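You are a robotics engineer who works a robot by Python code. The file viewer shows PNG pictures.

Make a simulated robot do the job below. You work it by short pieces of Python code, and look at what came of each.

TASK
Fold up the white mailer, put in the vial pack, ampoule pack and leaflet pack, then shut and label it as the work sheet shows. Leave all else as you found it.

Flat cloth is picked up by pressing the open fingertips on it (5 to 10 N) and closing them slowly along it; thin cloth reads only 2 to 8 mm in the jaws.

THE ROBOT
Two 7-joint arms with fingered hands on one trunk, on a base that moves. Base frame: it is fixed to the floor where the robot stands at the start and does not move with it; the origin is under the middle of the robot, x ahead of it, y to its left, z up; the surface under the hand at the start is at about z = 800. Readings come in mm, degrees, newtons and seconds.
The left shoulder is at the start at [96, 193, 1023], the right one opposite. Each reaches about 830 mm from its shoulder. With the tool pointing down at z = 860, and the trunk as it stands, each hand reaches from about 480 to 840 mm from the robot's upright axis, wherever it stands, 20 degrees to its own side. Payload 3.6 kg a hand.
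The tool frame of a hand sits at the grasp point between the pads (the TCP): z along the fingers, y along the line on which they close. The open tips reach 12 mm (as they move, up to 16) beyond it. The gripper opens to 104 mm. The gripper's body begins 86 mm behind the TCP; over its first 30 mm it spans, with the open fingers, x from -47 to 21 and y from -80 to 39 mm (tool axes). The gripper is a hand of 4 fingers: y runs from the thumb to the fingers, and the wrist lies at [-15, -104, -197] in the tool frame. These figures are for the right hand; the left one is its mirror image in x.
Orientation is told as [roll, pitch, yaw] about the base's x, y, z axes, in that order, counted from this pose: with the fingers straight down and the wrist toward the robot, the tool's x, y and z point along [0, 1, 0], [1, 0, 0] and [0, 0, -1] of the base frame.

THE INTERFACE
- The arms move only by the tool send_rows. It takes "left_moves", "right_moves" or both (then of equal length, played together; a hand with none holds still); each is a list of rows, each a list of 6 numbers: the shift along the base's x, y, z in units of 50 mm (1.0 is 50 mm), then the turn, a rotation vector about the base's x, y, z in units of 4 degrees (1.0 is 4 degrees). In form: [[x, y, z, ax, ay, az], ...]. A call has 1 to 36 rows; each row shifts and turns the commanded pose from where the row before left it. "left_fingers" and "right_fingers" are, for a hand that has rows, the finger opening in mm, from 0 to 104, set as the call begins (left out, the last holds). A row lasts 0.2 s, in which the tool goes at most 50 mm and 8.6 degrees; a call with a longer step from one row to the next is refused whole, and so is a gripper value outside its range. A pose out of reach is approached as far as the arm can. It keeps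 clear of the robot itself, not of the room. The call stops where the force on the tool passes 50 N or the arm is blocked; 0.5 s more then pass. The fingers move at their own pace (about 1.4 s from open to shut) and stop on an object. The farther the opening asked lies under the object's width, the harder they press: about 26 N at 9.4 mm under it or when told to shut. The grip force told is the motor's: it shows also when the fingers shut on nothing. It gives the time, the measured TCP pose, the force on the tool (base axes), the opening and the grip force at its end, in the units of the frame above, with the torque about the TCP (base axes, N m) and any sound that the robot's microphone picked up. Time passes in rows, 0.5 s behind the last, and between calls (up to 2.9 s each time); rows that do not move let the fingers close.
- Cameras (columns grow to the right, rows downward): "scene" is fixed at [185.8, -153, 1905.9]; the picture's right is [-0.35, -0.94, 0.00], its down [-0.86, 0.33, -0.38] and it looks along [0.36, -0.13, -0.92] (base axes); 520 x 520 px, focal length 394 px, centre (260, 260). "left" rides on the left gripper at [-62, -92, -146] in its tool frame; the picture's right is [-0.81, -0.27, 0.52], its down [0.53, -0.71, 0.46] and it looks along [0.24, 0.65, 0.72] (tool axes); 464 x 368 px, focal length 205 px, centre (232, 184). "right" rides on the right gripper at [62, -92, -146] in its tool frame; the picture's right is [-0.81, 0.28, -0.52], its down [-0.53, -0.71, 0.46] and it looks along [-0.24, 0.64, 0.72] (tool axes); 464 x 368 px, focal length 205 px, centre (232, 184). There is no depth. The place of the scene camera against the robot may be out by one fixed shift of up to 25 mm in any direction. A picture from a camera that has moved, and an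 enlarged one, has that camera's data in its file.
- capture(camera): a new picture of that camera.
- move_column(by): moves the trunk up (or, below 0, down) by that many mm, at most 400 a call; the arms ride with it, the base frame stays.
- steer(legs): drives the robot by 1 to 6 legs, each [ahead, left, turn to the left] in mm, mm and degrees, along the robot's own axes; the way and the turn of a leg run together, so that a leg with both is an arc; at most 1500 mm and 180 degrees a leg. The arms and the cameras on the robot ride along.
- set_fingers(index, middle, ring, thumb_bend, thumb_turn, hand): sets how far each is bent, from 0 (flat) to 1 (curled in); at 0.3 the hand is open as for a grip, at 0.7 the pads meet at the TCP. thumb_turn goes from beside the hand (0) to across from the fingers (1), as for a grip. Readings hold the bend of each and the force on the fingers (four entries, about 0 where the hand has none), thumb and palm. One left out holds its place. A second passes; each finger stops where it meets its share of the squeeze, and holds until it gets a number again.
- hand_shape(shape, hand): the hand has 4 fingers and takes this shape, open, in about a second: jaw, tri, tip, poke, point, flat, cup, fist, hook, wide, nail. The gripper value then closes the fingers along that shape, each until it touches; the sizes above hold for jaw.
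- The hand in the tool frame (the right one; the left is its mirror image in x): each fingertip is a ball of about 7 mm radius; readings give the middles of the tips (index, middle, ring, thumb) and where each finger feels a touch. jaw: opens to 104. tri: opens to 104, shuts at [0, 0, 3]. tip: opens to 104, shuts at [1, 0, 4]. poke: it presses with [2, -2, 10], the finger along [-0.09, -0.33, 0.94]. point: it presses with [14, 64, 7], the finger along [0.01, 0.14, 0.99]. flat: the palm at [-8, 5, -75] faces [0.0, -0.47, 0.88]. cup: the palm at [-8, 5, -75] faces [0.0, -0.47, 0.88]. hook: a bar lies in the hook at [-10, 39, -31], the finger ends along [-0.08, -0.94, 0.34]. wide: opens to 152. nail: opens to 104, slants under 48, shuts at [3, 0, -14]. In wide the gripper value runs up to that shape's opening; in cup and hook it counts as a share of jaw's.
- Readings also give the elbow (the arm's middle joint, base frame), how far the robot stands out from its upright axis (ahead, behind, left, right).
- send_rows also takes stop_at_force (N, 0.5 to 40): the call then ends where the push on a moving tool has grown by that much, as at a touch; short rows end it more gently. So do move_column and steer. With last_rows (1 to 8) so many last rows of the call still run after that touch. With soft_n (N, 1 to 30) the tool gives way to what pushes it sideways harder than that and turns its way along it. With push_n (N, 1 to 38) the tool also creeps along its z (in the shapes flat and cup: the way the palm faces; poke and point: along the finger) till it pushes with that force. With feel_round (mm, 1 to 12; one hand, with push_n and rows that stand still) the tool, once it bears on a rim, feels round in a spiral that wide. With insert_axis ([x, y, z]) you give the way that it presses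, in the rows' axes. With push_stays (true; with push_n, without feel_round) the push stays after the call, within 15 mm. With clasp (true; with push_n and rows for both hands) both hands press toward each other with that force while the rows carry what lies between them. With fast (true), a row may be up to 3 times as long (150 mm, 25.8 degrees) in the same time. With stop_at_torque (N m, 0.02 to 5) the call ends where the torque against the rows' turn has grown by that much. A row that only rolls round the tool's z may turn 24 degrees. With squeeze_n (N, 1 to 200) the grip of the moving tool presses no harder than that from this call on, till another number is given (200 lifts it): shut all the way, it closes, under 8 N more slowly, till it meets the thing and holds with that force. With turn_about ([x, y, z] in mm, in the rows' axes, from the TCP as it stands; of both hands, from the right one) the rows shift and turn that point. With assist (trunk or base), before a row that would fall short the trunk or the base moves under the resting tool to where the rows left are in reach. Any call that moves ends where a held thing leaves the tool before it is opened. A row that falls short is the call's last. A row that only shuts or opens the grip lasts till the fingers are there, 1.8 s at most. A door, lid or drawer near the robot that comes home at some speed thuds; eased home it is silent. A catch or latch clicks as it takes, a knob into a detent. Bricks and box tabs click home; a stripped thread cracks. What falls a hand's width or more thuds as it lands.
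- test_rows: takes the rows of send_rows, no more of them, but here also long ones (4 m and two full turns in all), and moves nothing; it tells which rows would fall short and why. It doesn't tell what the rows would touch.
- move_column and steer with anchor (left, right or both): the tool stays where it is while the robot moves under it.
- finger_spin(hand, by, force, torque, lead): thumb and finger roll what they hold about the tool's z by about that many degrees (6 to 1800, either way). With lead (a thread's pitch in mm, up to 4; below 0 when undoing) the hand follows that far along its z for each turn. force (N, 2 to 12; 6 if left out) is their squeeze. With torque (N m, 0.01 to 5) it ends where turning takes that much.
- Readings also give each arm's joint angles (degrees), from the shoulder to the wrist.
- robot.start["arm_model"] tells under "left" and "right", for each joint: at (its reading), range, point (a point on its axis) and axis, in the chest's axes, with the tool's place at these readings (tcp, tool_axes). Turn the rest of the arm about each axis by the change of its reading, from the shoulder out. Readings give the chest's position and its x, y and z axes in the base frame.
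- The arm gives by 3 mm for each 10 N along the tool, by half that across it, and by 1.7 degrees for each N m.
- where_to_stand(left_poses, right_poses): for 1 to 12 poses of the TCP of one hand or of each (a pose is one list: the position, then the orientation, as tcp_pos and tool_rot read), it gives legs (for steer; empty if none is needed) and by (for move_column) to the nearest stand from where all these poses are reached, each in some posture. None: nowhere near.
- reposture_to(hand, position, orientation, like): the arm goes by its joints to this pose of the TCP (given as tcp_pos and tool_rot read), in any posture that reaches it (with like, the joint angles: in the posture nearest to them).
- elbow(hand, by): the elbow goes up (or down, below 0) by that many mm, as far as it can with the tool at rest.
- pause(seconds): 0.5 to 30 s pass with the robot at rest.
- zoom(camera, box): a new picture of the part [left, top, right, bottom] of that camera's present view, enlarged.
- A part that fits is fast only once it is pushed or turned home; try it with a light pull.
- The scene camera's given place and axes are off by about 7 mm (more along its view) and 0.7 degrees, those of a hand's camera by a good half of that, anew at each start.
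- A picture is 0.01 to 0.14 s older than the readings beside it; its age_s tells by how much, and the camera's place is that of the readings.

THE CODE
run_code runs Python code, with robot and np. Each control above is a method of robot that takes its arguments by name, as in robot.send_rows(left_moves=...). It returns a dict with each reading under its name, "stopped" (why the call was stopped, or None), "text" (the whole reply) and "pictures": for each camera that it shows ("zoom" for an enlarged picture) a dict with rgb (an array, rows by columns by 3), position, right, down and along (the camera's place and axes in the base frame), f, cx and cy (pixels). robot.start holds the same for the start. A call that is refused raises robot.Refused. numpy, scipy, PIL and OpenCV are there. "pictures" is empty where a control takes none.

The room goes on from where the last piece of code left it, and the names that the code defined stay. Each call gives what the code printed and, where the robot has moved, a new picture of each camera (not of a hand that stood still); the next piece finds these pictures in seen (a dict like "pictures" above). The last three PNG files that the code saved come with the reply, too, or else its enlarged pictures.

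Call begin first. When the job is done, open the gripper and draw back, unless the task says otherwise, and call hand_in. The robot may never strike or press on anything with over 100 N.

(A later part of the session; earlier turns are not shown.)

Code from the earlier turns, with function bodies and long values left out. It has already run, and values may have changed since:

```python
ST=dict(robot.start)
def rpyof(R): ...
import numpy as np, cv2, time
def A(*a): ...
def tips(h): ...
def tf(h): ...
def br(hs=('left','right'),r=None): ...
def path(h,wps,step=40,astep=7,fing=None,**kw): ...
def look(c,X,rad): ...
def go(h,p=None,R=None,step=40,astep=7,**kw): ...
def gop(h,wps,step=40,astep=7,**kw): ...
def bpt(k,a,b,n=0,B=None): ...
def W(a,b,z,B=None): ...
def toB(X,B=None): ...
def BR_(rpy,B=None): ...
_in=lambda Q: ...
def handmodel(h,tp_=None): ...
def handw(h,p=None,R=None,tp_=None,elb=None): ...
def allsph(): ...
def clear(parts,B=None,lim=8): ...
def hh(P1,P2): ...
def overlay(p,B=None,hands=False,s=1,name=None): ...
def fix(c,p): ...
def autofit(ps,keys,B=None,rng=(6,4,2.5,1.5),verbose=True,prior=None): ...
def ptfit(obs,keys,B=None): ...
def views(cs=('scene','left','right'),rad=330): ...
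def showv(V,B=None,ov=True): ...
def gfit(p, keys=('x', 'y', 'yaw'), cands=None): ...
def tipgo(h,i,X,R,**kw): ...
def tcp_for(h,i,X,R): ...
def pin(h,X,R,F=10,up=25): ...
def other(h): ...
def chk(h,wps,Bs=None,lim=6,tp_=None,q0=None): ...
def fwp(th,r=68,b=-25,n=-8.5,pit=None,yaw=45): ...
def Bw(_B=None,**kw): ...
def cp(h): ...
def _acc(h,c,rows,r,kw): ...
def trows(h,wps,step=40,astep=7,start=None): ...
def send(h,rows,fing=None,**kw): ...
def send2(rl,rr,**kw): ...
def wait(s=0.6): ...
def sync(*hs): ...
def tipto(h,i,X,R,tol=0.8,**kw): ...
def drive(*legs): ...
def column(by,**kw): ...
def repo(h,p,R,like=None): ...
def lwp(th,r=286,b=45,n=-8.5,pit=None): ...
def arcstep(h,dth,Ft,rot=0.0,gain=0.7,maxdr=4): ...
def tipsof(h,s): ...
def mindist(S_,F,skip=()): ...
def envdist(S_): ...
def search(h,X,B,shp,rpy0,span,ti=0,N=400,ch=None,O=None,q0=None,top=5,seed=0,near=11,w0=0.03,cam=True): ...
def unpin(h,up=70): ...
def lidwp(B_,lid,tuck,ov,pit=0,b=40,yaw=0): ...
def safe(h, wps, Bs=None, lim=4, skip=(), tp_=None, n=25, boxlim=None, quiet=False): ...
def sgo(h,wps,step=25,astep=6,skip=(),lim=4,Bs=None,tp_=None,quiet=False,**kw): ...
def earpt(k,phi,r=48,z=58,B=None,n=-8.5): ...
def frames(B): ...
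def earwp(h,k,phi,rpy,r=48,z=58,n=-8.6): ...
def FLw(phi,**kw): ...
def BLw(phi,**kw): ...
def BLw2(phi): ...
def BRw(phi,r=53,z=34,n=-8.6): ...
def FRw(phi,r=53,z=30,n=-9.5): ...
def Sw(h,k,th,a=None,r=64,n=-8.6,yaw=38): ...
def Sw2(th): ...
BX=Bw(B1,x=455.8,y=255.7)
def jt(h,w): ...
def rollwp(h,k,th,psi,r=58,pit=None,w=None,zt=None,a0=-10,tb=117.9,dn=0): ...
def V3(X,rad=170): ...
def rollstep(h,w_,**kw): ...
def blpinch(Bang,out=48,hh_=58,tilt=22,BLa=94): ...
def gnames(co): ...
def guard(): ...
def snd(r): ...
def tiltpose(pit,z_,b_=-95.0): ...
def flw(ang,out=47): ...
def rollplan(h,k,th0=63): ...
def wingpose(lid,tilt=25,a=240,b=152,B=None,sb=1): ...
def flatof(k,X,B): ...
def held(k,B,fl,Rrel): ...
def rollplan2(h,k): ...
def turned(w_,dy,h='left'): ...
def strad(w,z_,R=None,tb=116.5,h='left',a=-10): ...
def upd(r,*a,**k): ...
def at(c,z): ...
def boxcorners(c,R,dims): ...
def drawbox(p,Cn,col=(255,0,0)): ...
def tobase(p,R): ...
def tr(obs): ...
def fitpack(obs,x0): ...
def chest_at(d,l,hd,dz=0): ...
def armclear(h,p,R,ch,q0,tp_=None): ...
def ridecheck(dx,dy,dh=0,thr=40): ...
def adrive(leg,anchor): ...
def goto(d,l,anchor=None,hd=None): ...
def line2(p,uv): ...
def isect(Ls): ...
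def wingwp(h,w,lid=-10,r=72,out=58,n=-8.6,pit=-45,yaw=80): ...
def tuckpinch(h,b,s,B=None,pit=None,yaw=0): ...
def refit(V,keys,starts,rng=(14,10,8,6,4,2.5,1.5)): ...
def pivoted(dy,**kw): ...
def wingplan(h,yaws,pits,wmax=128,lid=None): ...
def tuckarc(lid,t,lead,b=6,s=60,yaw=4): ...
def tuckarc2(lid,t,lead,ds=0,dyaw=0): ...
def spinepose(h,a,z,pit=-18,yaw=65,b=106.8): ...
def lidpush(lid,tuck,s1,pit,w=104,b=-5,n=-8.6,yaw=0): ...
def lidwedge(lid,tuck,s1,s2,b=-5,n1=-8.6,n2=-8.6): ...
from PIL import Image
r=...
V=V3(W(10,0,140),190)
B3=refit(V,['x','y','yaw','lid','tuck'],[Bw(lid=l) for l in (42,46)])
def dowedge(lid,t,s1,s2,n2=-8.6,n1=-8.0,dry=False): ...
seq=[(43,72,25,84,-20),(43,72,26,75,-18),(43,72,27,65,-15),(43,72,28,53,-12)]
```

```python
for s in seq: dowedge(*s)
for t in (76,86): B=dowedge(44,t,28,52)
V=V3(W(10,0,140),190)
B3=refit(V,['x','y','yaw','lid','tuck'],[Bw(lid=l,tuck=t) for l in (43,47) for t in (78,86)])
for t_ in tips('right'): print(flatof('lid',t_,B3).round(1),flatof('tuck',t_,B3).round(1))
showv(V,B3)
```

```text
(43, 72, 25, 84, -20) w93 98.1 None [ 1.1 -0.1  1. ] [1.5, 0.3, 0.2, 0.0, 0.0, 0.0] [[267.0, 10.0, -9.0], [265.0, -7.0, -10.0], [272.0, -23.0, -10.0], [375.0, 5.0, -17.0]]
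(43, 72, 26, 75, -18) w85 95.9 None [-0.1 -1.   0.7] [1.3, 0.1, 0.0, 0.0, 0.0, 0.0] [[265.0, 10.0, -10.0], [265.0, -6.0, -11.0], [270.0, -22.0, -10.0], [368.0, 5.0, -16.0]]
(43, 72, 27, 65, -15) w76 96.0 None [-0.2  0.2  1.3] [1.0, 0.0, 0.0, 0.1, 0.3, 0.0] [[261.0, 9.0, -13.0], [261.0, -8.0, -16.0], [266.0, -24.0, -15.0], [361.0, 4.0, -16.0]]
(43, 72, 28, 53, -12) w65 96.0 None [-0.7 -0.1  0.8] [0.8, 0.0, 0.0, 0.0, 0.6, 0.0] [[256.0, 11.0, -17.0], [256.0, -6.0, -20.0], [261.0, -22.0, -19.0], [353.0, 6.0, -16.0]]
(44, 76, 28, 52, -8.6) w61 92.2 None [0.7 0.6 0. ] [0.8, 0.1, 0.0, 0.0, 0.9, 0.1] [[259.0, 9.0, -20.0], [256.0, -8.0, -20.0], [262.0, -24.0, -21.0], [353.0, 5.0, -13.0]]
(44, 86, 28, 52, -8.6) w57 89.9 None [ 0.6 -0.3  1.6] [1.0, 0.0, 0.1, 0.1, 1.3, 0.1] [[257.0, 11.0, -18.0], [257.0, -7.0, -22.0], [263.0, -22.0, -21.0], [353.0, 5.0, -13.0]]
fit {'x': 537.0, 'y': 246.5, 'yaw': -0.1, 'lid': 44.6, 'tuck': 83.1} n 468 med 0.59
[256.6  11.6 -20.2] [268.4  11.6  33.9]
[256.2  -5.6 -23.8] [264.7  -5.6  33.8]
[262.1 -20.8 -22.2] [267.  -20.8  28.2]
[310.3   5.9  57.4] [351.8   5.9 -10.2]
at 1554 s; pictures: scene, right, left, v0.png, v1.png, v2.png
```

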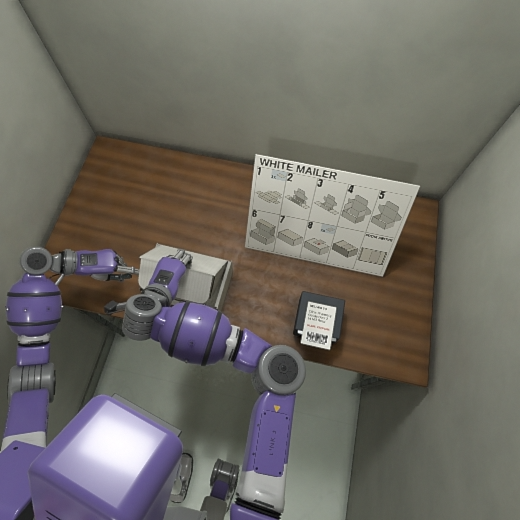

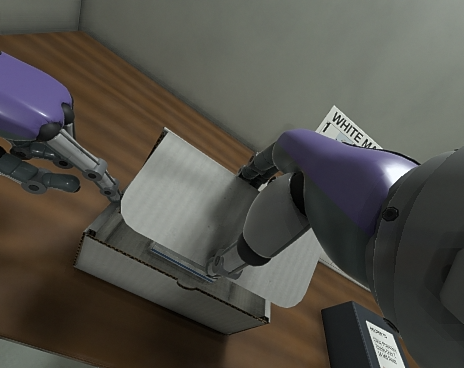

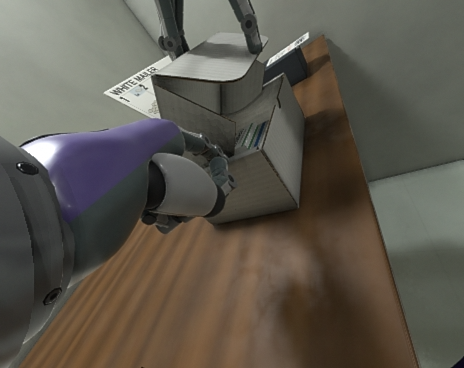

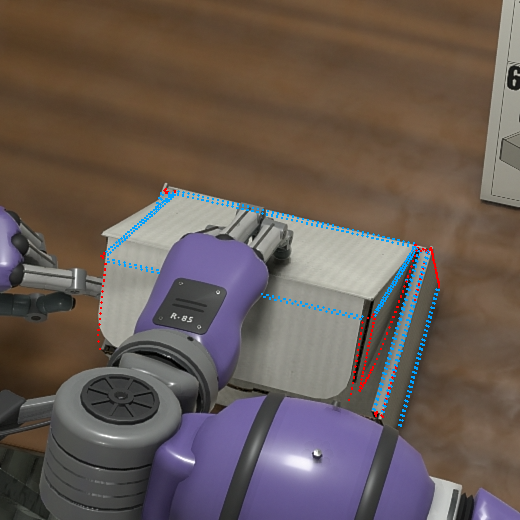

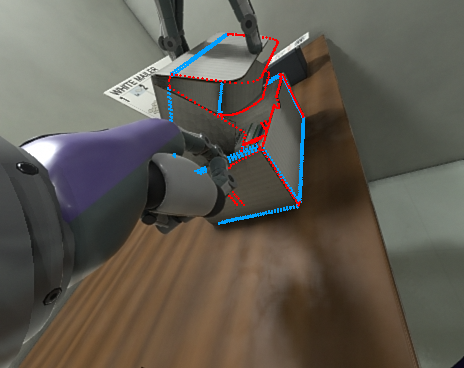

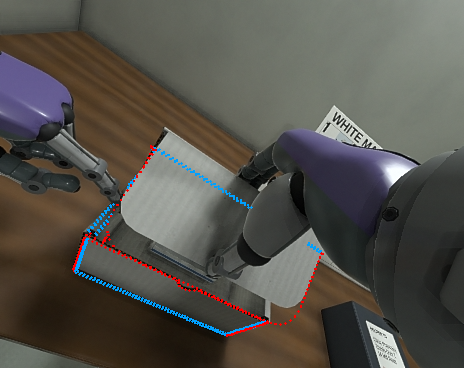

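```python
B3=refit(V,['x','y','yaw','lid','tuck'],[Bw(lid=l,tuck=t) for l in (33,37) for t in (86,94)])
for t_ in tips('right'): print(flatof('lid',t_,B3).round(1),flatof('tuck',t_,B3).round(1))
print(ST['right_fingertips'],ST['right_grip_force'])
for i in range(3):
    r=wait(0.5); print(ST['right_gripper_width'],ST['right_grip_force'],ST['right_finger forces'],ST['right_fingertips'])
showv(V,B3)
```

```text
fit {'x': 537.1, 'y': 246.9, 'yaw': -0.9, 'lid': 37.6, 'tuck': 90.8} n 572 med 0.43
[258.5  11.4  -7.9] [285.4  11.4  34.8]
[258.4  -5.8 -11.7] [281.6  -5.8  35. ]
[263.9 -21.   -9.6] [283.6 -21.   29.4]
[302.3   4.4  75.6] [368.2   4.4 -10.2]
[[5.9, 50.0, 5.4], [-11.3, 53.3, 3.7], [-26.5, 48.8, -0.3], [-0.2, -44.3, 3.3]] 5.0
89.1 5.3 [0.7, 0.0, 0.0, 0.1, 0.8, 0.0] [[5.9, 50.0, 5.4], [-11.5, 52.3, 3.8], [-27.2, 46.9, 0.5], [-0.2, -44.3, 3.3]]
87.6 5.6 [0.8, 0.0, 0.1, 0.1, 0.8, 0.0] [[6.8, 48.8, 4.7], [-10.1, 51.8, 3.6], [-27.2, 46.9, 0.5], [-0.2, -44.3, 3.3]]
86.3 4.9 [1.0, 0.1, 0.2, 0.1, 0.8, 0.1] [[6.8, 48.8, 4.7], [-10.1, 51.8, 3.6], [-27.2, 46.9, 0.5], [-0.2, -42.9, 4.2]]
at 1555 s; pictures: scene, v0.png, v1.png, v2.png
```

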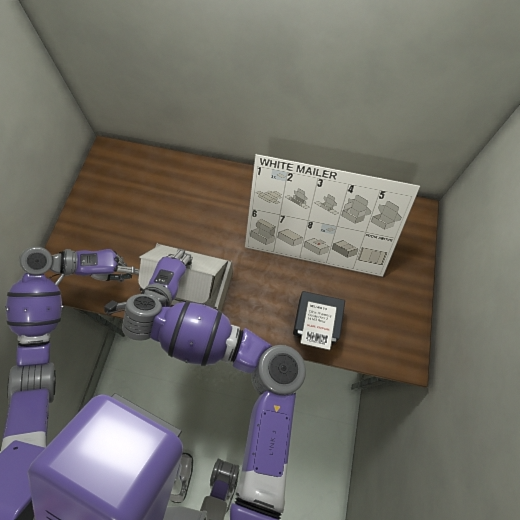

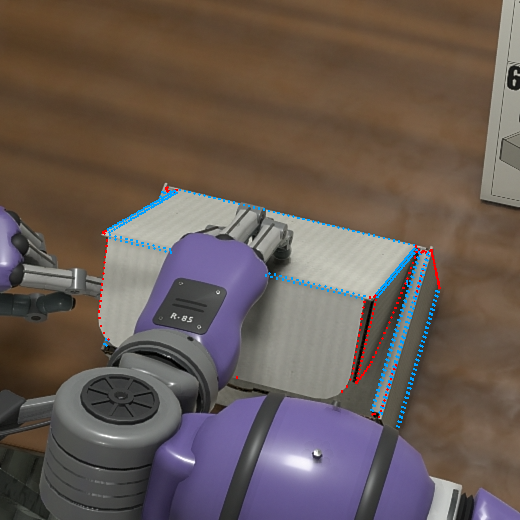

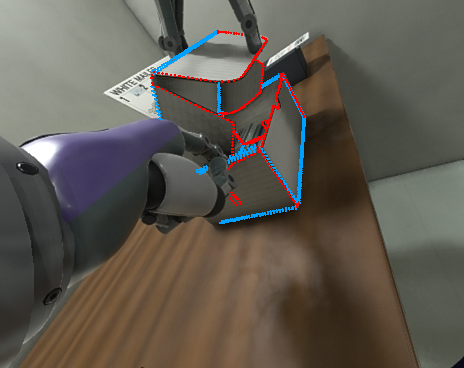

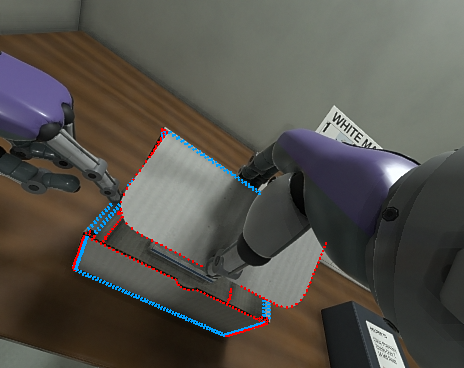

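```python
w_,B,_=lidpush(44,70,25,-3,b=-8)
r=path('right',[w_],step=9,astep=3,fing=104); br('right'); print(ST['right_fingertips'])
r=wait(0.5); print(ST['right_fingertips'],ST['right_finger forces'])
V=V3(W(10,0,140),190)
B3=refit(V,['x','y','yaw','lid','tuck'],[Bw(lid=l,tuck=t) for l in (40,45) for t in (70,78)])
for t_ in tips('right'): print(flatof('lid',t_,B3).round(1),flatof('tuck',t_,B3).round(1))
showv(V,B3)
```

```text
t=1556.3 stopped=None
  !right joints allow a turn about the tool's z of: [70.0, -140.0]
  !stops so far: 1, the hardest at 51 N
 r p=[478.8 250.2 976.8] rpy=[-0.  -3.3 -0.5] F=[1.1 0.3 0.4] w=101.4 g=0.1 elb=[ 324.  -44. 1103.] ff=[0.2, 1.2, 0.0, 0.1, 0.1, 0.0] q=[112   4 -76  92  41 -99  79]
[[6.4, 59.5, 2.1], [-11.0, 60.7, 4.0], [-26.7, 59.6, 0.6], [0.2, -60.2, 2.3]]
[[6.3, 58.9, 1.9], [-11.5, 58.9, 3.2], [-26.7, 59.6, 0.6], [0.2, -60.2, 2.3]] [0.9, 0.6, 0.1, 0.0, 0.0, 0.1]
fit {'x': 535.0, 'y': 247.7, 'yaw': -0.7, 'lid': 44.2, 'tuck': 75.2} n 442 med 0.49
[266.7   8.4 -14.8] [271.7   8.4  21.8]
[265.7  -9.4 -14. ] [272.2  -9.4  23. ]
[267.1 -24.6 -16.3] [270.4 -24.6  21. ]
[345.3   1.9  74.6] [378.3   1.9 -31.3]
at 1558 s; pictures: scene, right, left, v0.png, v1.png, v2.png
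```

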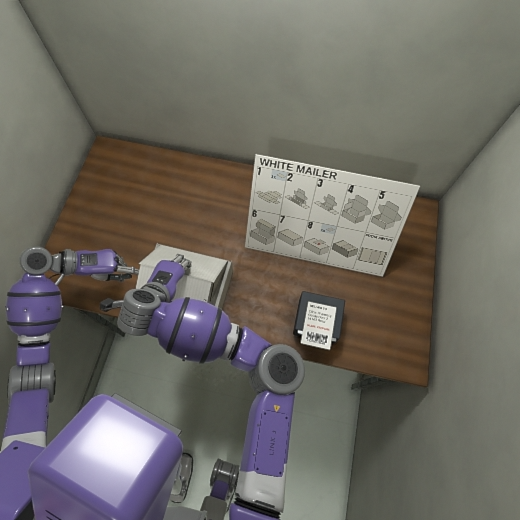

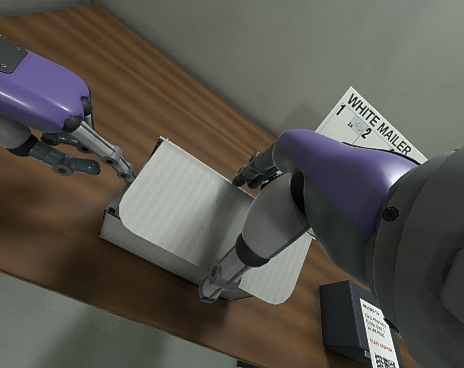

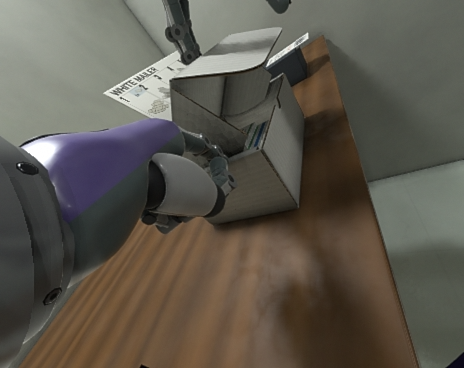

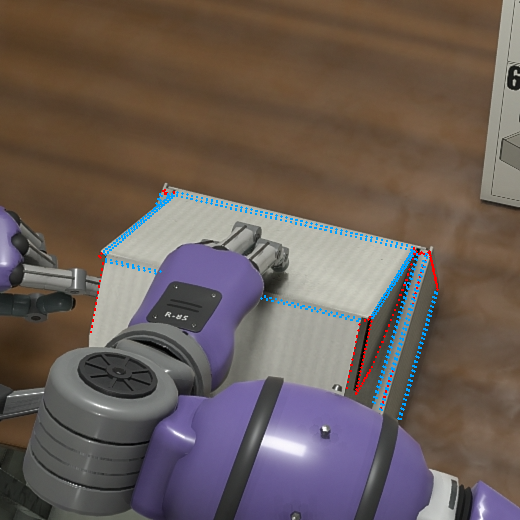

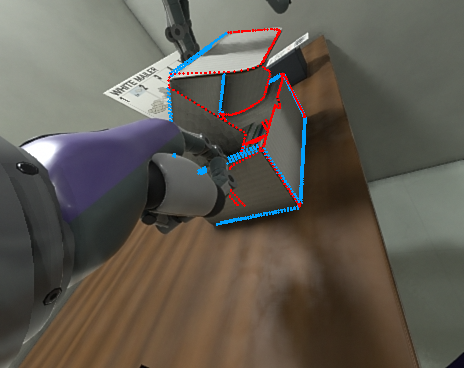

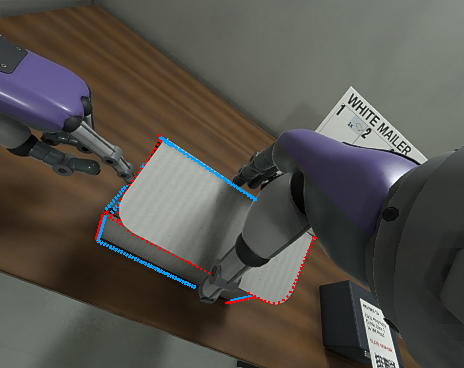

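```python
B3=refit(V,['lid','tuck'],[Bw(lid=l,tuck=t) for l in (41,44) for t in (72,78)])
for t_ in tips('right'): print(flatof('lid',t_,B3).round(1),flatof('tuck',t_,B3).round(1))
r=upd(robot.set_fingers(thumb_bend=0.58,hand='right')); br('right'); print(ST['right_fingertips'],ST['right_bend'])
for t_ in tips('right'): print(flatof('lid',t_,B3).round(1),flatof('tuck',t_,B3).round(1))
V=V3(W(10,0,140),190)
B3=refit(V,['lid','tuck'],[Bw(lid=l,tuck=t) for l in (41,44) for t in (72,78)])
showv(V,B3)
```

```text
fit {'lid': 45.3, 'tuck': 72.2} n 460 med 0.6
[268.5   8.6 -14.8] [271.2   8.6  18.9]
[267.6  -9.2 -13.9] [271.8  -9.2  20.1]
[269.  -24.4 -16.2] [270.1 -24.4  18. ]
[348.9   2.7  73.1] [379.5   2.7 -30.7]
t=1559.2 stopped=None
  !stops so far: 1, the hardest at 51 N
 r p=[478.8 250.3 976.8] rpy=[-0.  -3.3 -0.5] F=[1.3 0.8 0.8] w=55.1 g=1.3 elb=[ 315.  -43. 1103.] ff=[1.5, 0.0, 0.0, 0.0, 0.0, 0.0] q=[112   4 -76  92  41 -99  79]
[[5.9, 43.5, 6.2], [-11.7, 58.8, 4.1], [-26.7, 59.6, 0.6], [4.9, -26.5, 2.9]] [0.39, 0.3, 0.3, 0.5, 0.98]
[275.8   8.2  -0.6] [287.    8.2  16.4]
[267.   -9.4 -13.3] [272.2  -9.4  20.9]
[269.  -24.4 -16.2] [270.1 -24.4  18. ]
[325.6   7.4  48.7] [349.1   7.4 -16. ]
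fit {'lid': 47.8, 'tuck': 72.3} n 453 med 0.53
at 1559 s; pictures: scene, right, left, v0.png, v1.png, v2.png
```

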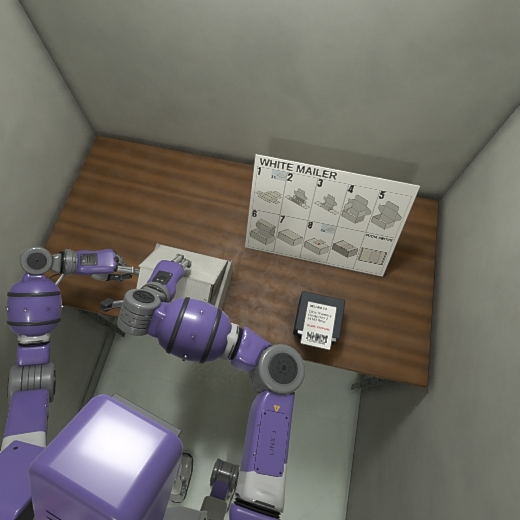

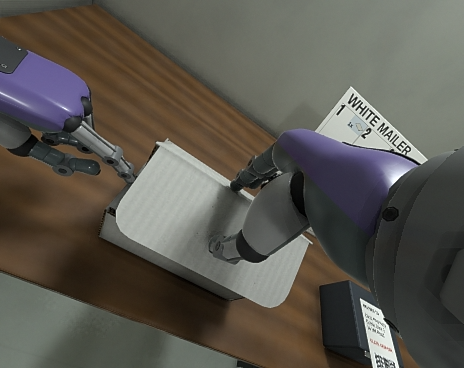

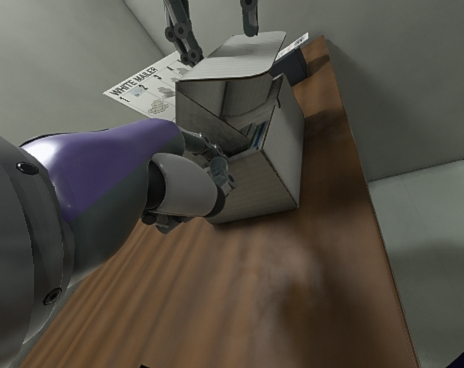

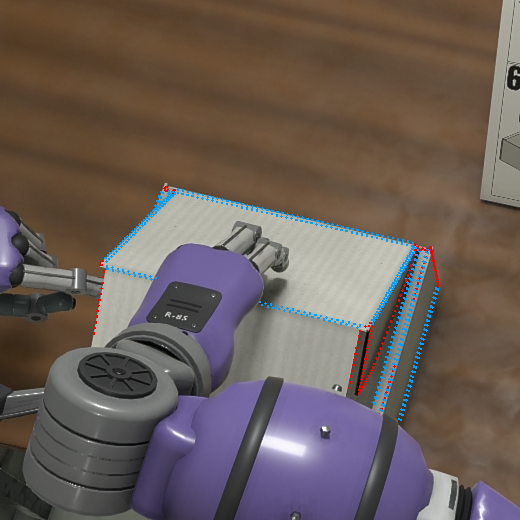

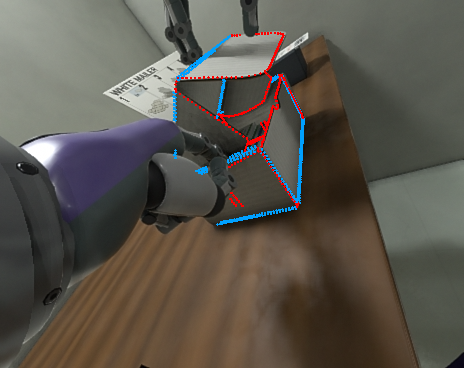

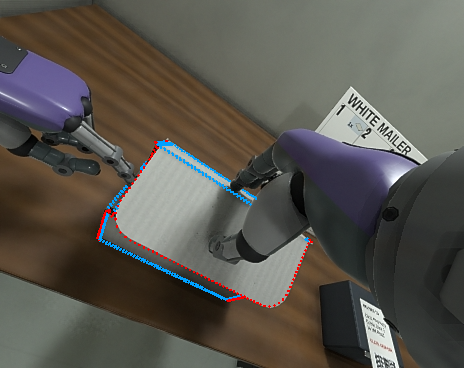

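```python
for i in range(2):
    r=wait(0.5); print(ST['right_gripper_width'],ST['right_grip_force'],ST['right_finger forces'],ST['right_fingertips'],ST['right_bend'],ST['right_touch'])
V=V3(W(10,0,140),190)
B3=refit(V,['lid','tuck'],[Bw(lid=l,tuck=t) for l in (44,48,52) for t in (72,78)])
for t_ in tips('right'): print(flatof('lid',t_,B3).round(1),flatof('tuck',t_,B3).round(1))
showv(V,B3)
```

```text
55.1 0.5 [1.4, 0.0, 0.0, 0.0, 0.0, 0.0] [[5.9, 43.5, 6.2], [-11.7, 58.8, 4.1], [-26.7, 59.6, 0.6], [4.9, -26.5, 2.9]] [0.39, 0.3, 0.3, 0.5, 0.98] [[5.7, 40.1, 11.3], None, None, None]
55.0 0.7 [1.4, 0.0, 0.0, 0.1, 0.0, 0.0] [[5.9, 43.5, 6.2], [-11.7, 58.8, 4.1], [-26.7, 59.6, 0.6], [4.9, -26.5, 2.9]] [0.39, 0.3, 0.3, 0.5, 0.98] [[6.6, 40.0, 11.4], None, None, None]
fit {'lid': 47.9, 'tuck': 72.3} n 459 med 0.53
[275.5   8.3  -6. ] [281.8   8.3  15. ]
[266.1  -9.3 -18.2] [267.3  -9.3  20.2]
[268.  -24.3 -21.2] [265.  -24.3  17.5]
[327.5   7.4  41. ] [342.3   7.4 -20.3]
at 1560 s; pictures: scene, v0.png, v1.png, v2.png
```

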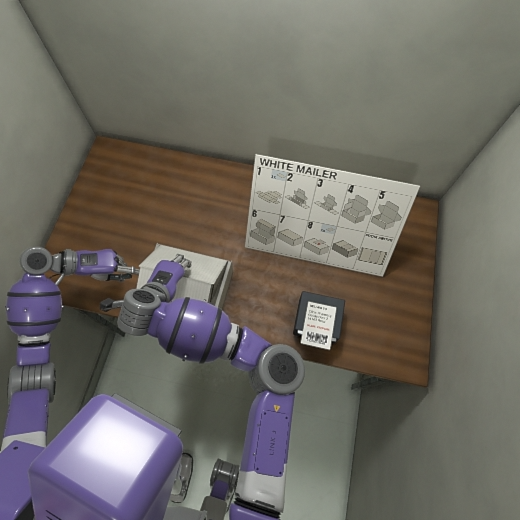

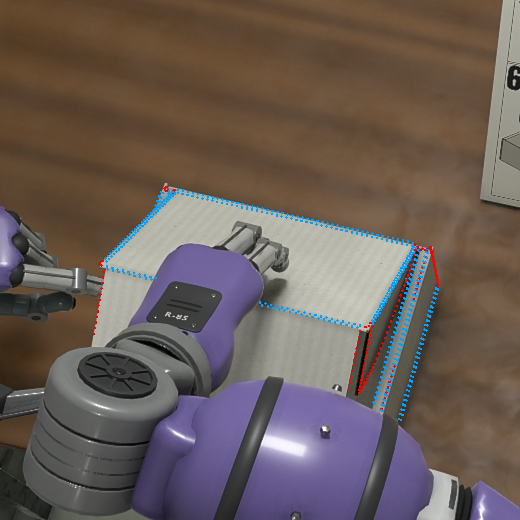

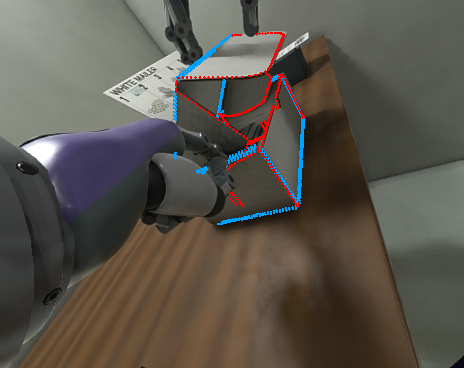

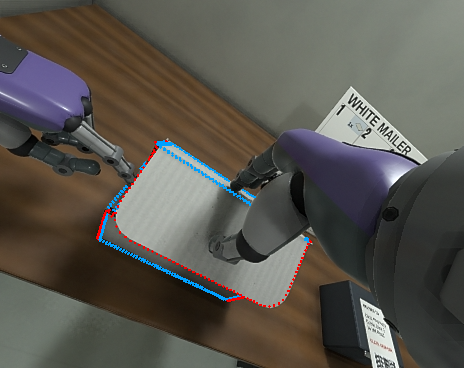

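```python
from scipy.optimize import brentq
BX.update(lid=47.9,tuck=72.3)
def wedge2(lid,t,s2,n1=-6.5,n2=-8.3,b=8.0):
    B=Bw(lid=lid,tuck=t); tt=np.array(ST['right_fingertips']); d_=(tt[0]-tt[3]); D=np.linalg.norm(d_[1:])
    X2=bpt('tuck',293+s2,b,n2,B); f=lambda s1: np.linalg.norm(bpt('lid',293-s1,b,n1,B)-X2)-D
    s1=brentq(f,12 if f(12)<0 else 0,110); X1=bpt('lid',293-s1,b,n1,B)
    d=toB(X1)-toB(X2); ang=np.degrees(np.arctan2(d[2],d[0]))+np.degrees(np.arctan2(d_[2],d_[1]))
    R=BR_([0,-ang,0]); return (X2-R@tt[3],R),B,s1
def dow2(lid,t,s2,dry=False,**kw):
    w_,B,s1=wedge2(lid,t,s2,**kw)
    if dry:
        print((lid,t,s2),'s1 %.0f'%s1,w_[0].round(),rpyof(w_[1]).round(),clear(handw('right',w_[0],w_[1]),B,6)); return
    r=gop('right',[w_],step=5,astep=2.5)
    print((lid,t,s2),'s1 %.0f'%s1,r['stopped'],np.round(tf('right'),1),ST['right_finger forces'],np.array(ST['right_fingertips'])[[0,3],1],[flatof(k,x,B).round().tolist() for k,x in zip(('lid','tuck'),tips('right')[[0,3]])])
    return B
for s in [(47,74,50),(46,85,50),(46,95,50),(46,103,50),(46,108,50),(52,108,50),(58,108,50),(62,107,50)]: dow2(*s,dry=True)
```

```text
(47, 74, 50) s1 25 [486. 251. 970.] [-0. -9. -0.] {'index-lid': -1.9, 'thumb-tuck': -0.6}
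(46, 85, 50) s1 30 [491. 251. 965.] [  0. -12.  -0.] {'index-lid': -1.9, 'thumb-tuck': -0.6}
(46, 95, 50) s1 36 [496. 251. 959.] [  0. -14.  -0.] {'index-lid': -1.9, 'thumb-tuck': -0.6}
(46, 103, 50) s1 43 [501. 251. 954.] [  0. -14.  -0.] {'index-lid': -1.9, 'thumb-tuck': -0.6}
(46, 108, 50) s1 48 [504. 251. 951.] [  0. -14.  -0.] {'index-lid': -1.9, 'thumb-tuck': -0.6}
(52, 108, 50) s1 48 [499. 251. 940.] [  0. -20.  -0.] {'index-lid': -1.9, 'thumb-tuck': -0.6}
(58, 108, 50) s1 48 [494. 251. 928.] [  0. -26.  -0.] {'index-lid': -1.9, 'thumb-tuck': -0.6}
(62, 107, 50) s1 47 [491. 251. 921.] [  0. -30.  -0.] {'index-lid': -1.9, 'thumb-tuck': -0.6}
at 1560 s; pictures: none, as the robot has not moved
```

```python
for s in [(47,74,50),(46,85,50),(46,95,50),(46,103,50)]: B=dow2(*s)
V=V3(W(10,0,130),190)
B3=refit(V,['lid','tuck'],[Bw(lid=l,tuck=t) for l in (43,47) for t in (92,98,104)])
B3=refit(V,['x','y','yaw','lid','tuck'],[B3],rng=(4,2.5,1.5))
for t_ in tips('right'): print(flatof('lid',t_,B3).round(1),flatof('tuck',t_,B3).round(1))
print('tuck tip',toB(bpt('tuck',373,30,-1.6,B3),B3).round(1))
showv(V,B3)
```

```text
(47, 74, 50) s1 25 None [0.5 0.5 1.1] [0.7, 0.0, 0.0, 0.0, 0.3, 0.1] [ 41.8 -26.5] [[270.0, 8.0, -4.0], [344.0, 7.0, -9.0]]
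t=1562.6 stopped=stopped in row 3 (right hand): the held thing left the tool; the commanded pose is now the measured one
  !right joints allow a turn about the tool's z of: [80.0, -160.0]
  !stops so far: 1, the hardest at 51 N
  !stopped in row 3 (right hand): the held thing left the tool; the commanded pose is now the measured one
 l p=[504.7 414.8 876.9] rpy=[ -0.2 -20.6 -65.7] F=[0.4 0.3 5.4] w=96.2 g=0.2 elb=[184. 500. 942.] ff=[5.7, 0.1, 0.0, 0.1, 0.1, 0.0] q=[ 66  32   3  72  81 -93 -66]
 r p=[489.  250.5 966.6] rpy=[  0.1 -15.2  -0.4] F=[-0.7  0.5  0.8] w=48.8 g=0.8 elb=[ 321.  -53. 1095.] ff=[0.6, 0.0, 0.0, 0.0, 0.9, 0.1] q=[111   5 -83  98  29 -97  86]
Traceback (most recent call last):
  File "code256", line 1, in <module>
    for s in [(47,74,50),(46,85,50),(46,95,50),(46,103,50)]: B=dow2(*s)
                                                               ~~~~^^^^
  File "code255", line 13, in dow2
    r=gop('right',[w_],step=5,astep=2.5)
RuntimeError: stopped
at 1563 s; pictures: scene, right
```

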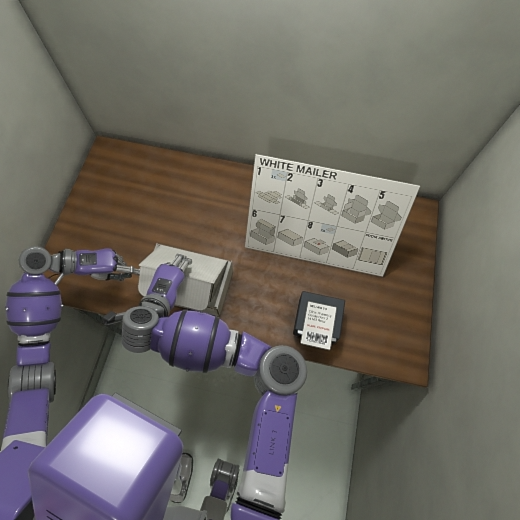

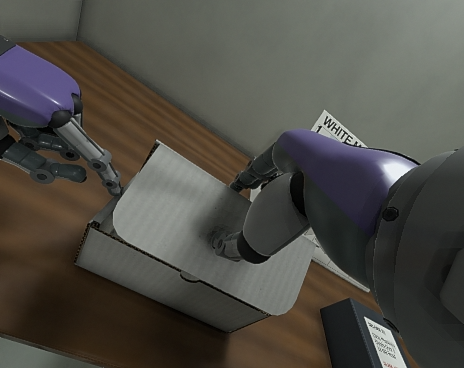

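```python
sync('left','right')
r=go('left',cp('left')[0]+A(0,0,-2.2)); br('left'); br('right')
print(ST['right_fingertips'],ST['right_bend'])
V=V3(W(10,0,130),190)
B3=refit(V,['lid','tuck'],[Bw(lid=l,tuck=t) for l in (43,47) for t in (80,88,96)])
B3=refit(V,['x','y','yaw','lid','tuck'],[B3],rng=(4,2.5,1.5))
for t_ in tips('right'): print(flatof('lid',t_,B3).round(1),flatof('tuck',t_,B3).round(1))
print('tuck tip',toB(bpt('tuck',373,30,-1.6,B3),B3).round(1))
showv(V,B3)
```

```text
t=1563.9 stopped=None
  !left joints allow a turn about the tool's z of: [100.0, -140.0]
  !stops so far: 1, the hardest at 51 N
 l p=[504.6 416.5 873. ] rpy=[ -0.1 -20.3 -65.7] F=[-1.5  2.8  6.1] w=96.2 g=0.1 elb=[185. 500. 943.] ff=[5.5, 0.0, 0.0, 0.0, 0.0, 0.0] q=[ 66  32   3  72  81 -93 -66]
t=1563.9 stopped=None
  !left joints allow a turn about the tool's z of: [100.0, -140.0]
  !stops so far: 1, the hardest at 51 N
 r p=[488.8 250.9 966.6] rpy=[  0.1 -15.2  -0.4] F=[ 0.1 -1.   0.1] w=48.7 g=1.2 elb=[ 321.  -53. 1095.] ff=[0.6, 0.0, 0.0, 0.0, 1.0, 0.1] q=[111   5 -83  98  29 -97  86]
[[5.9, 41.8, 7.3], [-11.7, 58.8, 4.1], [-26.7, 59.6, 0.6], [4.3, -22.6, 2.6]] [0.41, 0.3, 0.3, 0.57, 0.99]
fit {'lid': 46.5, 'tuck': 83.6} n 599 med 0.53
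fit {'x': 538.0, 'y': 247.0, 'yaw': -1.0, 'lid': 46.5, 'tuck': 83.6} n 594 med 0.38
[267.8   9.4  -6.9] [283.2   9.4  24.4]
[261.4  -8.  -23.1] [266.3  -8.   29. ]
[263.8 -23.  -25.7] [264.  -23.   26.3]
[305.8   7.1  45.3] [339.3   7.1  -7.5]
tuck tip [-92.2  30.  129.8]
at 1564 s; pictures: scene, v0.png, v1.png, v2.png
```

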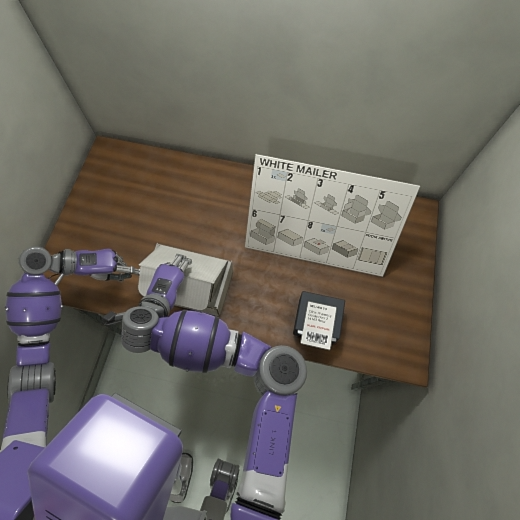

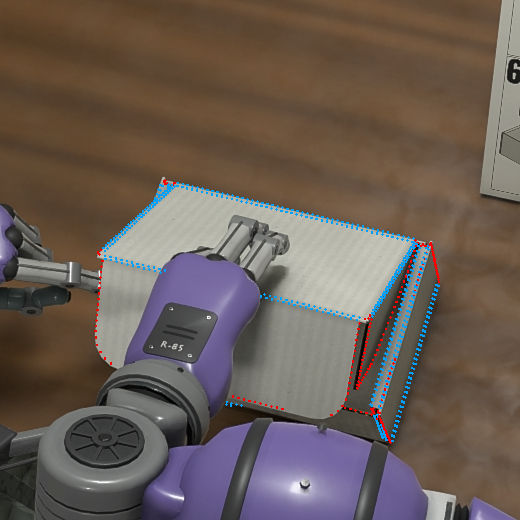

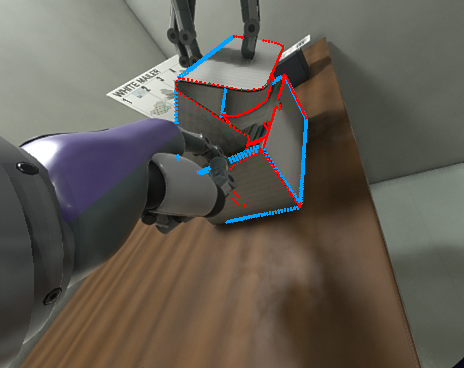

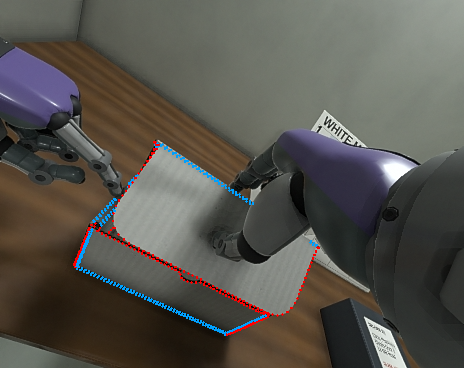

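```python
BX.update(B3)
print(toB(tips('left')[0]).round(1),ST['left_fingertips'][0],ST['left_touch'],ST['left_bend'],cp('left')[0])
X=tips('left')[0]
a=look('scene',X,45); b=look('left',X,45); c=look('right',X,50)
for n_,v in (('a',a),('b',b),('c',c)): Image.fromarray(v['rgb']).save(n_+'.png')
```

```text
[-24.2 110.7  92.6] [-13.9, 61.7, -0.1] [[-17.5, 64.8, 6.7], None, None, None] [0.3, 1.0, 1.0, 0.98, 0.87] [504.4 415.  874.8]
at 1564 s; pictures: a.png, b.png, c.png
```

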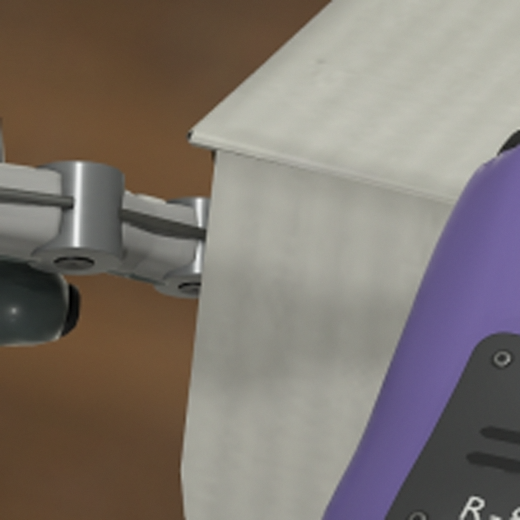

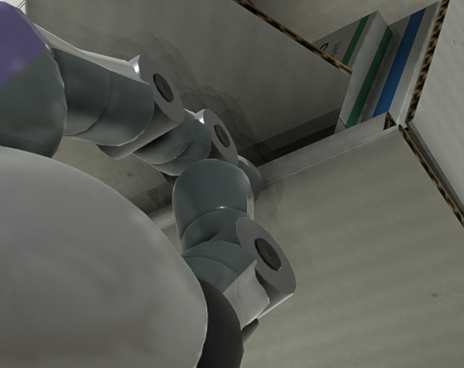

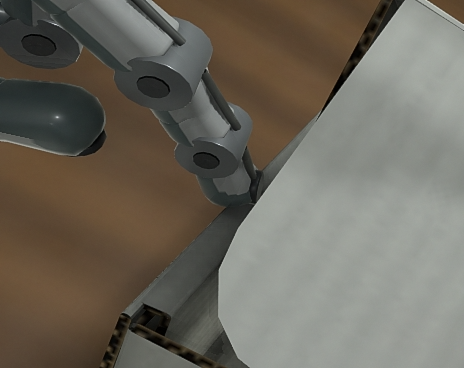

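```python
r=go('left',cp('left')[0]+A(0,0,12),step=6); sync('left'); br('left'); print(toB(tips('left')[0]).round(1))
X=tips('left')[0]; Xb=toB(X); d_=W(Xb[0],106.5,Xb[2])-X
r=go('left',cp('left')[0]+d_); print(toB(tips('left')[0]).round(1))
r=send('left',rows_down:=[[0,0,-0.02,0,0,0]]*14,stop_at_force=6); br('left'); print(toB(tips('left')[0]).round(1))
```

```text
t=1565.4 stopped=None
  !stops so far: 1, the hardest at 51 N
 l p=[504.2 415.7 882.2] rpy=[ -0.1 -19.6 -65.8] F=[-0.8 -0.1  0.6] w=0.0 g=0.0 elb=[185. 500. 942.] ff=[0.0, 0.1, 0.0, 0.0, 0.1, 0.0] q=[ 66  32   3  74  81 -93 -65]
[-23.9 109.9 100.8]
[-23.9 106.6 100.3]
t=1569.5 stopped=stopped in row 14 (left hand): the force on the tool changed by as much as was asked; the commanded pose now lies on the row's line, as far along as the tool got
  !left joints allow a turn about the tool's z of: [100.0, -170.0]
  !stops so far: 1, the hardest at 51 N
  !stopped in row 14 (left hand): the force on the tool changed by as much as was asked; the commanded pose now lies on the row's line, as far along as the tool got
 l p=[504.9 411.6 873. ] rpy=[ -0.2 -20.5 -65.6] F=[-0.2  0.6  4.8] w=0.0 g=0.0 elb=[183. 497. 944.] ff=[4.5, 0.1, 0.0, 0.0, 0.0, 0.1] q=[ 65  32   3  73  81 -92 -65]
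[-23.1 103.8  93.4]
at 1570 s; pictures: scene, left
```

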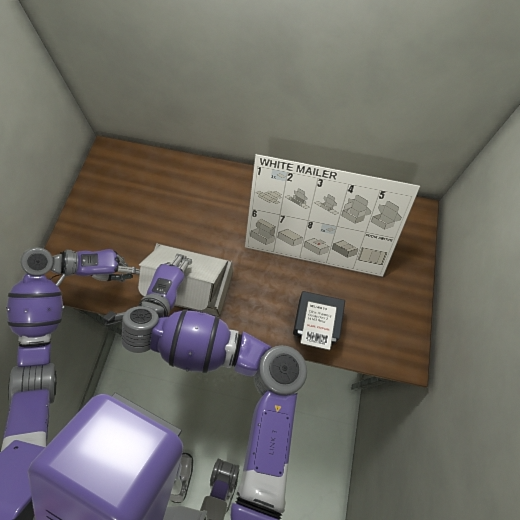

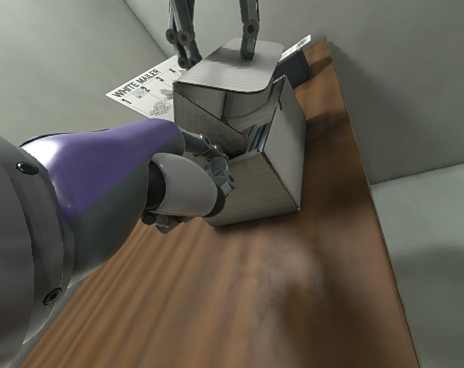

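```python
r=go('left',cp('left')[0]+A(0,1.2,-1.6)); br('left'); print(toB(tips('left')[0]).round(1))
def dow2(lid,t,s2,dry=False,**kw):
    w_,B,s1=wedge2(lid,t,s2,**kw)
    if dry:
        print((lid,t,s2),'s1 %.0f'%s1,w_[0].round(),rpyof(w_[1]).round(),clear(handw('right',w_[0],w_[1]),B,6)); return
    r=path('right',[w_],step=4,astep=2)
    if r['stopped']: sync('right')
    print((lid,t,s2),'s1 %.0f'%s1,r['stopped'],np.round(tf('right'),1),ST['right_finger forces'],np.array(ST['right_fingertips'])[[0,3],1],[flatof(k,x,B).round().tolist() for k,x in zip(('lid','tuck'),tips('right')[[0,3]])])
    return B
def meas(ls,ts,X=None):
    global V,B3
    V=V3(W(10,0,125) if X is None else X,180)
    B3=refit(V,['lid','tuck'],[Bw(lid=l,tuck=t) for l in ls for t in ts])
    B3=refit(V,['x','y','yaw','lid','tuck'],[B3],rng=(4,2.5,1.5))
    for t_ in tips('right')[[0,3]]: print(flatof('lid',t_,B3).round(1),flatof('tuck',t_,B3).round(1))
    print('tuck tip',toB(bpt('tuck',373,30,-1.6,B3),B3).round(1))
    showv(V,B3)
for s in [(46,91,47),(46,98,47),(46,104,47)]: B=dow2(*s,n2=-7.5)
meas((44,48),(96,102))
```

```text
t=1570.2 stopped=None
  !left joints allow a turn about the tool's z of: [100.0, -140.0]
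  !stops so far: 1, the hardest at 51 N
 l p=[504.8 413.  874.3] rpy=[ -0.1 -20.5 -65.6] F=[0.4 0.7 5.5] w=0.0 g=0.0 elb=[178. 500. 940.] ff=[5.2, 0.0, 0.0, 0.1, 0.0, 0.1] q=[ 65  32   3  73  81 -92 -66]
[-23.8 105.7  96. ]
(46, 91, 47) s1 29 stopped in row 2 (right hand): the held thing left the tool; the commanded pose is now the measured one [ 0.4 -0.   1.4] [0.3, 0.1, 0.1, 0.0, 1.5, 0.0] [ 41.3 -22.6] [[266.0, 10.0, -6.0], [340.0, 8.0, -9.0]]
(46, 98, 47) s1 33 None [-1.7 -0.2  1.3] [0.1, 0.0, 0.0, 0.1, 2.6, 0.1] [ 41.3 -22.6] [[260.0, 9.0, -6.0], [341.0, 8.0, -7.0]]
(46, 104, 47) s1 38 None [-2.3 -0.8  1.2] [0.1, 0.0, 0.1, 0.0, 3.0, 0.1] [ 41.3 -21.5] [[255.0, 10.0, -7.0], [339.0, 7.0, -7.0]]
fit {'lid': 47.3, 'tuck': 102.9} n 618 med 0.6
fit {'x': 539.6, 'y': 246.5, 'yaw': -0.6, 'lid': 47.6, 'tuck': 101.4} n 651 med 0.48
[255.5  10.3  -8.3] [292.1  10.3  38.6]
[291.2   7.9  43.6] [335.8   7.9  -6.7]
tuck tip [-74.1  30.  110.6]
at 1574 s; pictures: scene, right, v0.png, v1.png, v2.png
```

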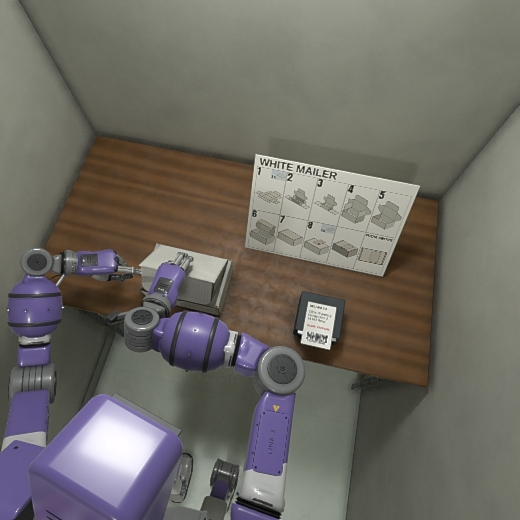

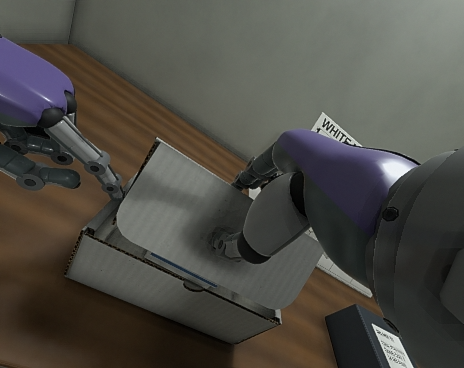

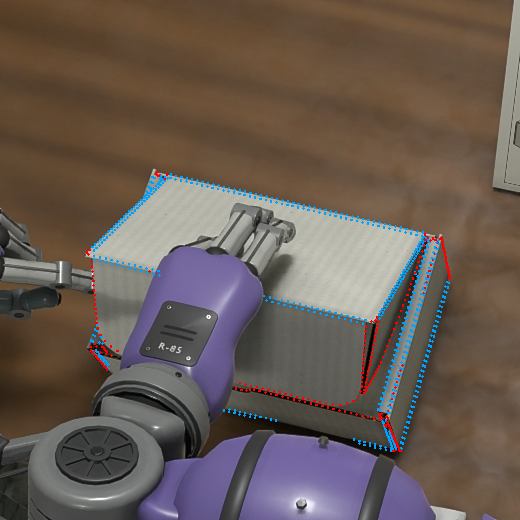

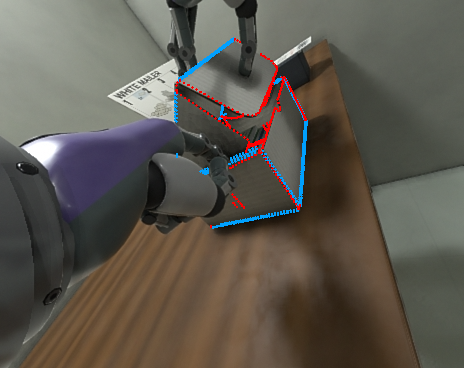

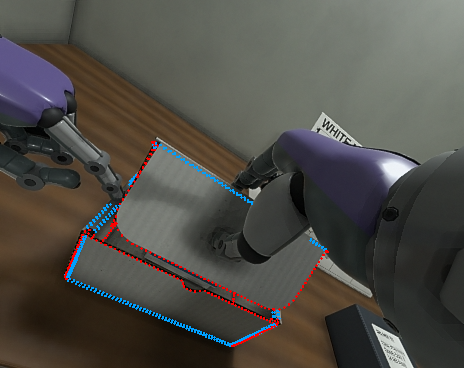

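```python
BX.update(B3)
br('left'); r=go('left',cp('left')[0]+A(0,0,-1.6)); br('left'); print(toB(tips('left')[0]).round(1))
for s in [(48,107,44),(50,111,44)]: B=dow2(*s,n2=-7.0,n1=-7.5)
meas((48,52),(105,110))
```

```text
t=1574.0 stopped=None
  !right joints allow a turn about the tool's z of: [80.0, -160.0]
  !stops so far: 1, the hardest at 51 N
 l p=[503.6 412.3 873.7] rpy=[ -0.1 -21.  -65.6] F=[0.4 0.7 2. ] w=0.0 g=0.1 elb=[178. 500. 940.] ff=[2.4, 0.1, 0.1, 0.1, 0.0, 0.0] q=[ 65  32   3  73  81 -92 -66]
t=1574.7 stopped=None
  !left joints allow a turn about the tool's z of: [100.0, -140.0]
  !stops so far: 1, the hardest at 51 N
 l p=[503.8 412.  872.7] rpy=[ -0.1 -21.  -65.5] F=[0.4 0.6 3. ] w=96.0 g=0.0 elb=[180. 498. 942.] ff=[2.6, 0.0, 0.0, 0.0, 0.1, 0.0] q=[ 65  32   4  73  81 -92 -66]
[-24.8 107.1  94.8]
(48, 107, 44) s1 41 None [-2.4  0.5  2.5] [0.1, 0.0, 0.0, 0.1, 3.1, 0.0] [ 41.3 -21.4] [[252.0, 9.0, -8.0], [337.0, 7.0, -7.0]]
(50, 111, 44) s1 45 None [-2.3 -0.9  2.5] [0.0, 0.0, 0.1, 0.1, 2.8, 0.0] [ 41.3 -21.4] [[247.0, 9.0, -9.0], [336.0, 7.0, -5.0]]
fit {'lid': 50.0, 'tuck': 110.8} n 607 med 0.6
fit {'x': 541.0, 'y': 246.3, 'yaw': 0.1, 'lid': 49.9, 'tuck': 109.2} n 635 med 0.34
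[247.8   9.4  -8.5] [299.6   9.4  45.7]
[284.    8.3  42.9] [336.3   8.3  -5.4]
tuck tip [-65.1  30.  100.1]
at 1577 s; pictures: scene, right, v0.png, v1.png, v2.png
```

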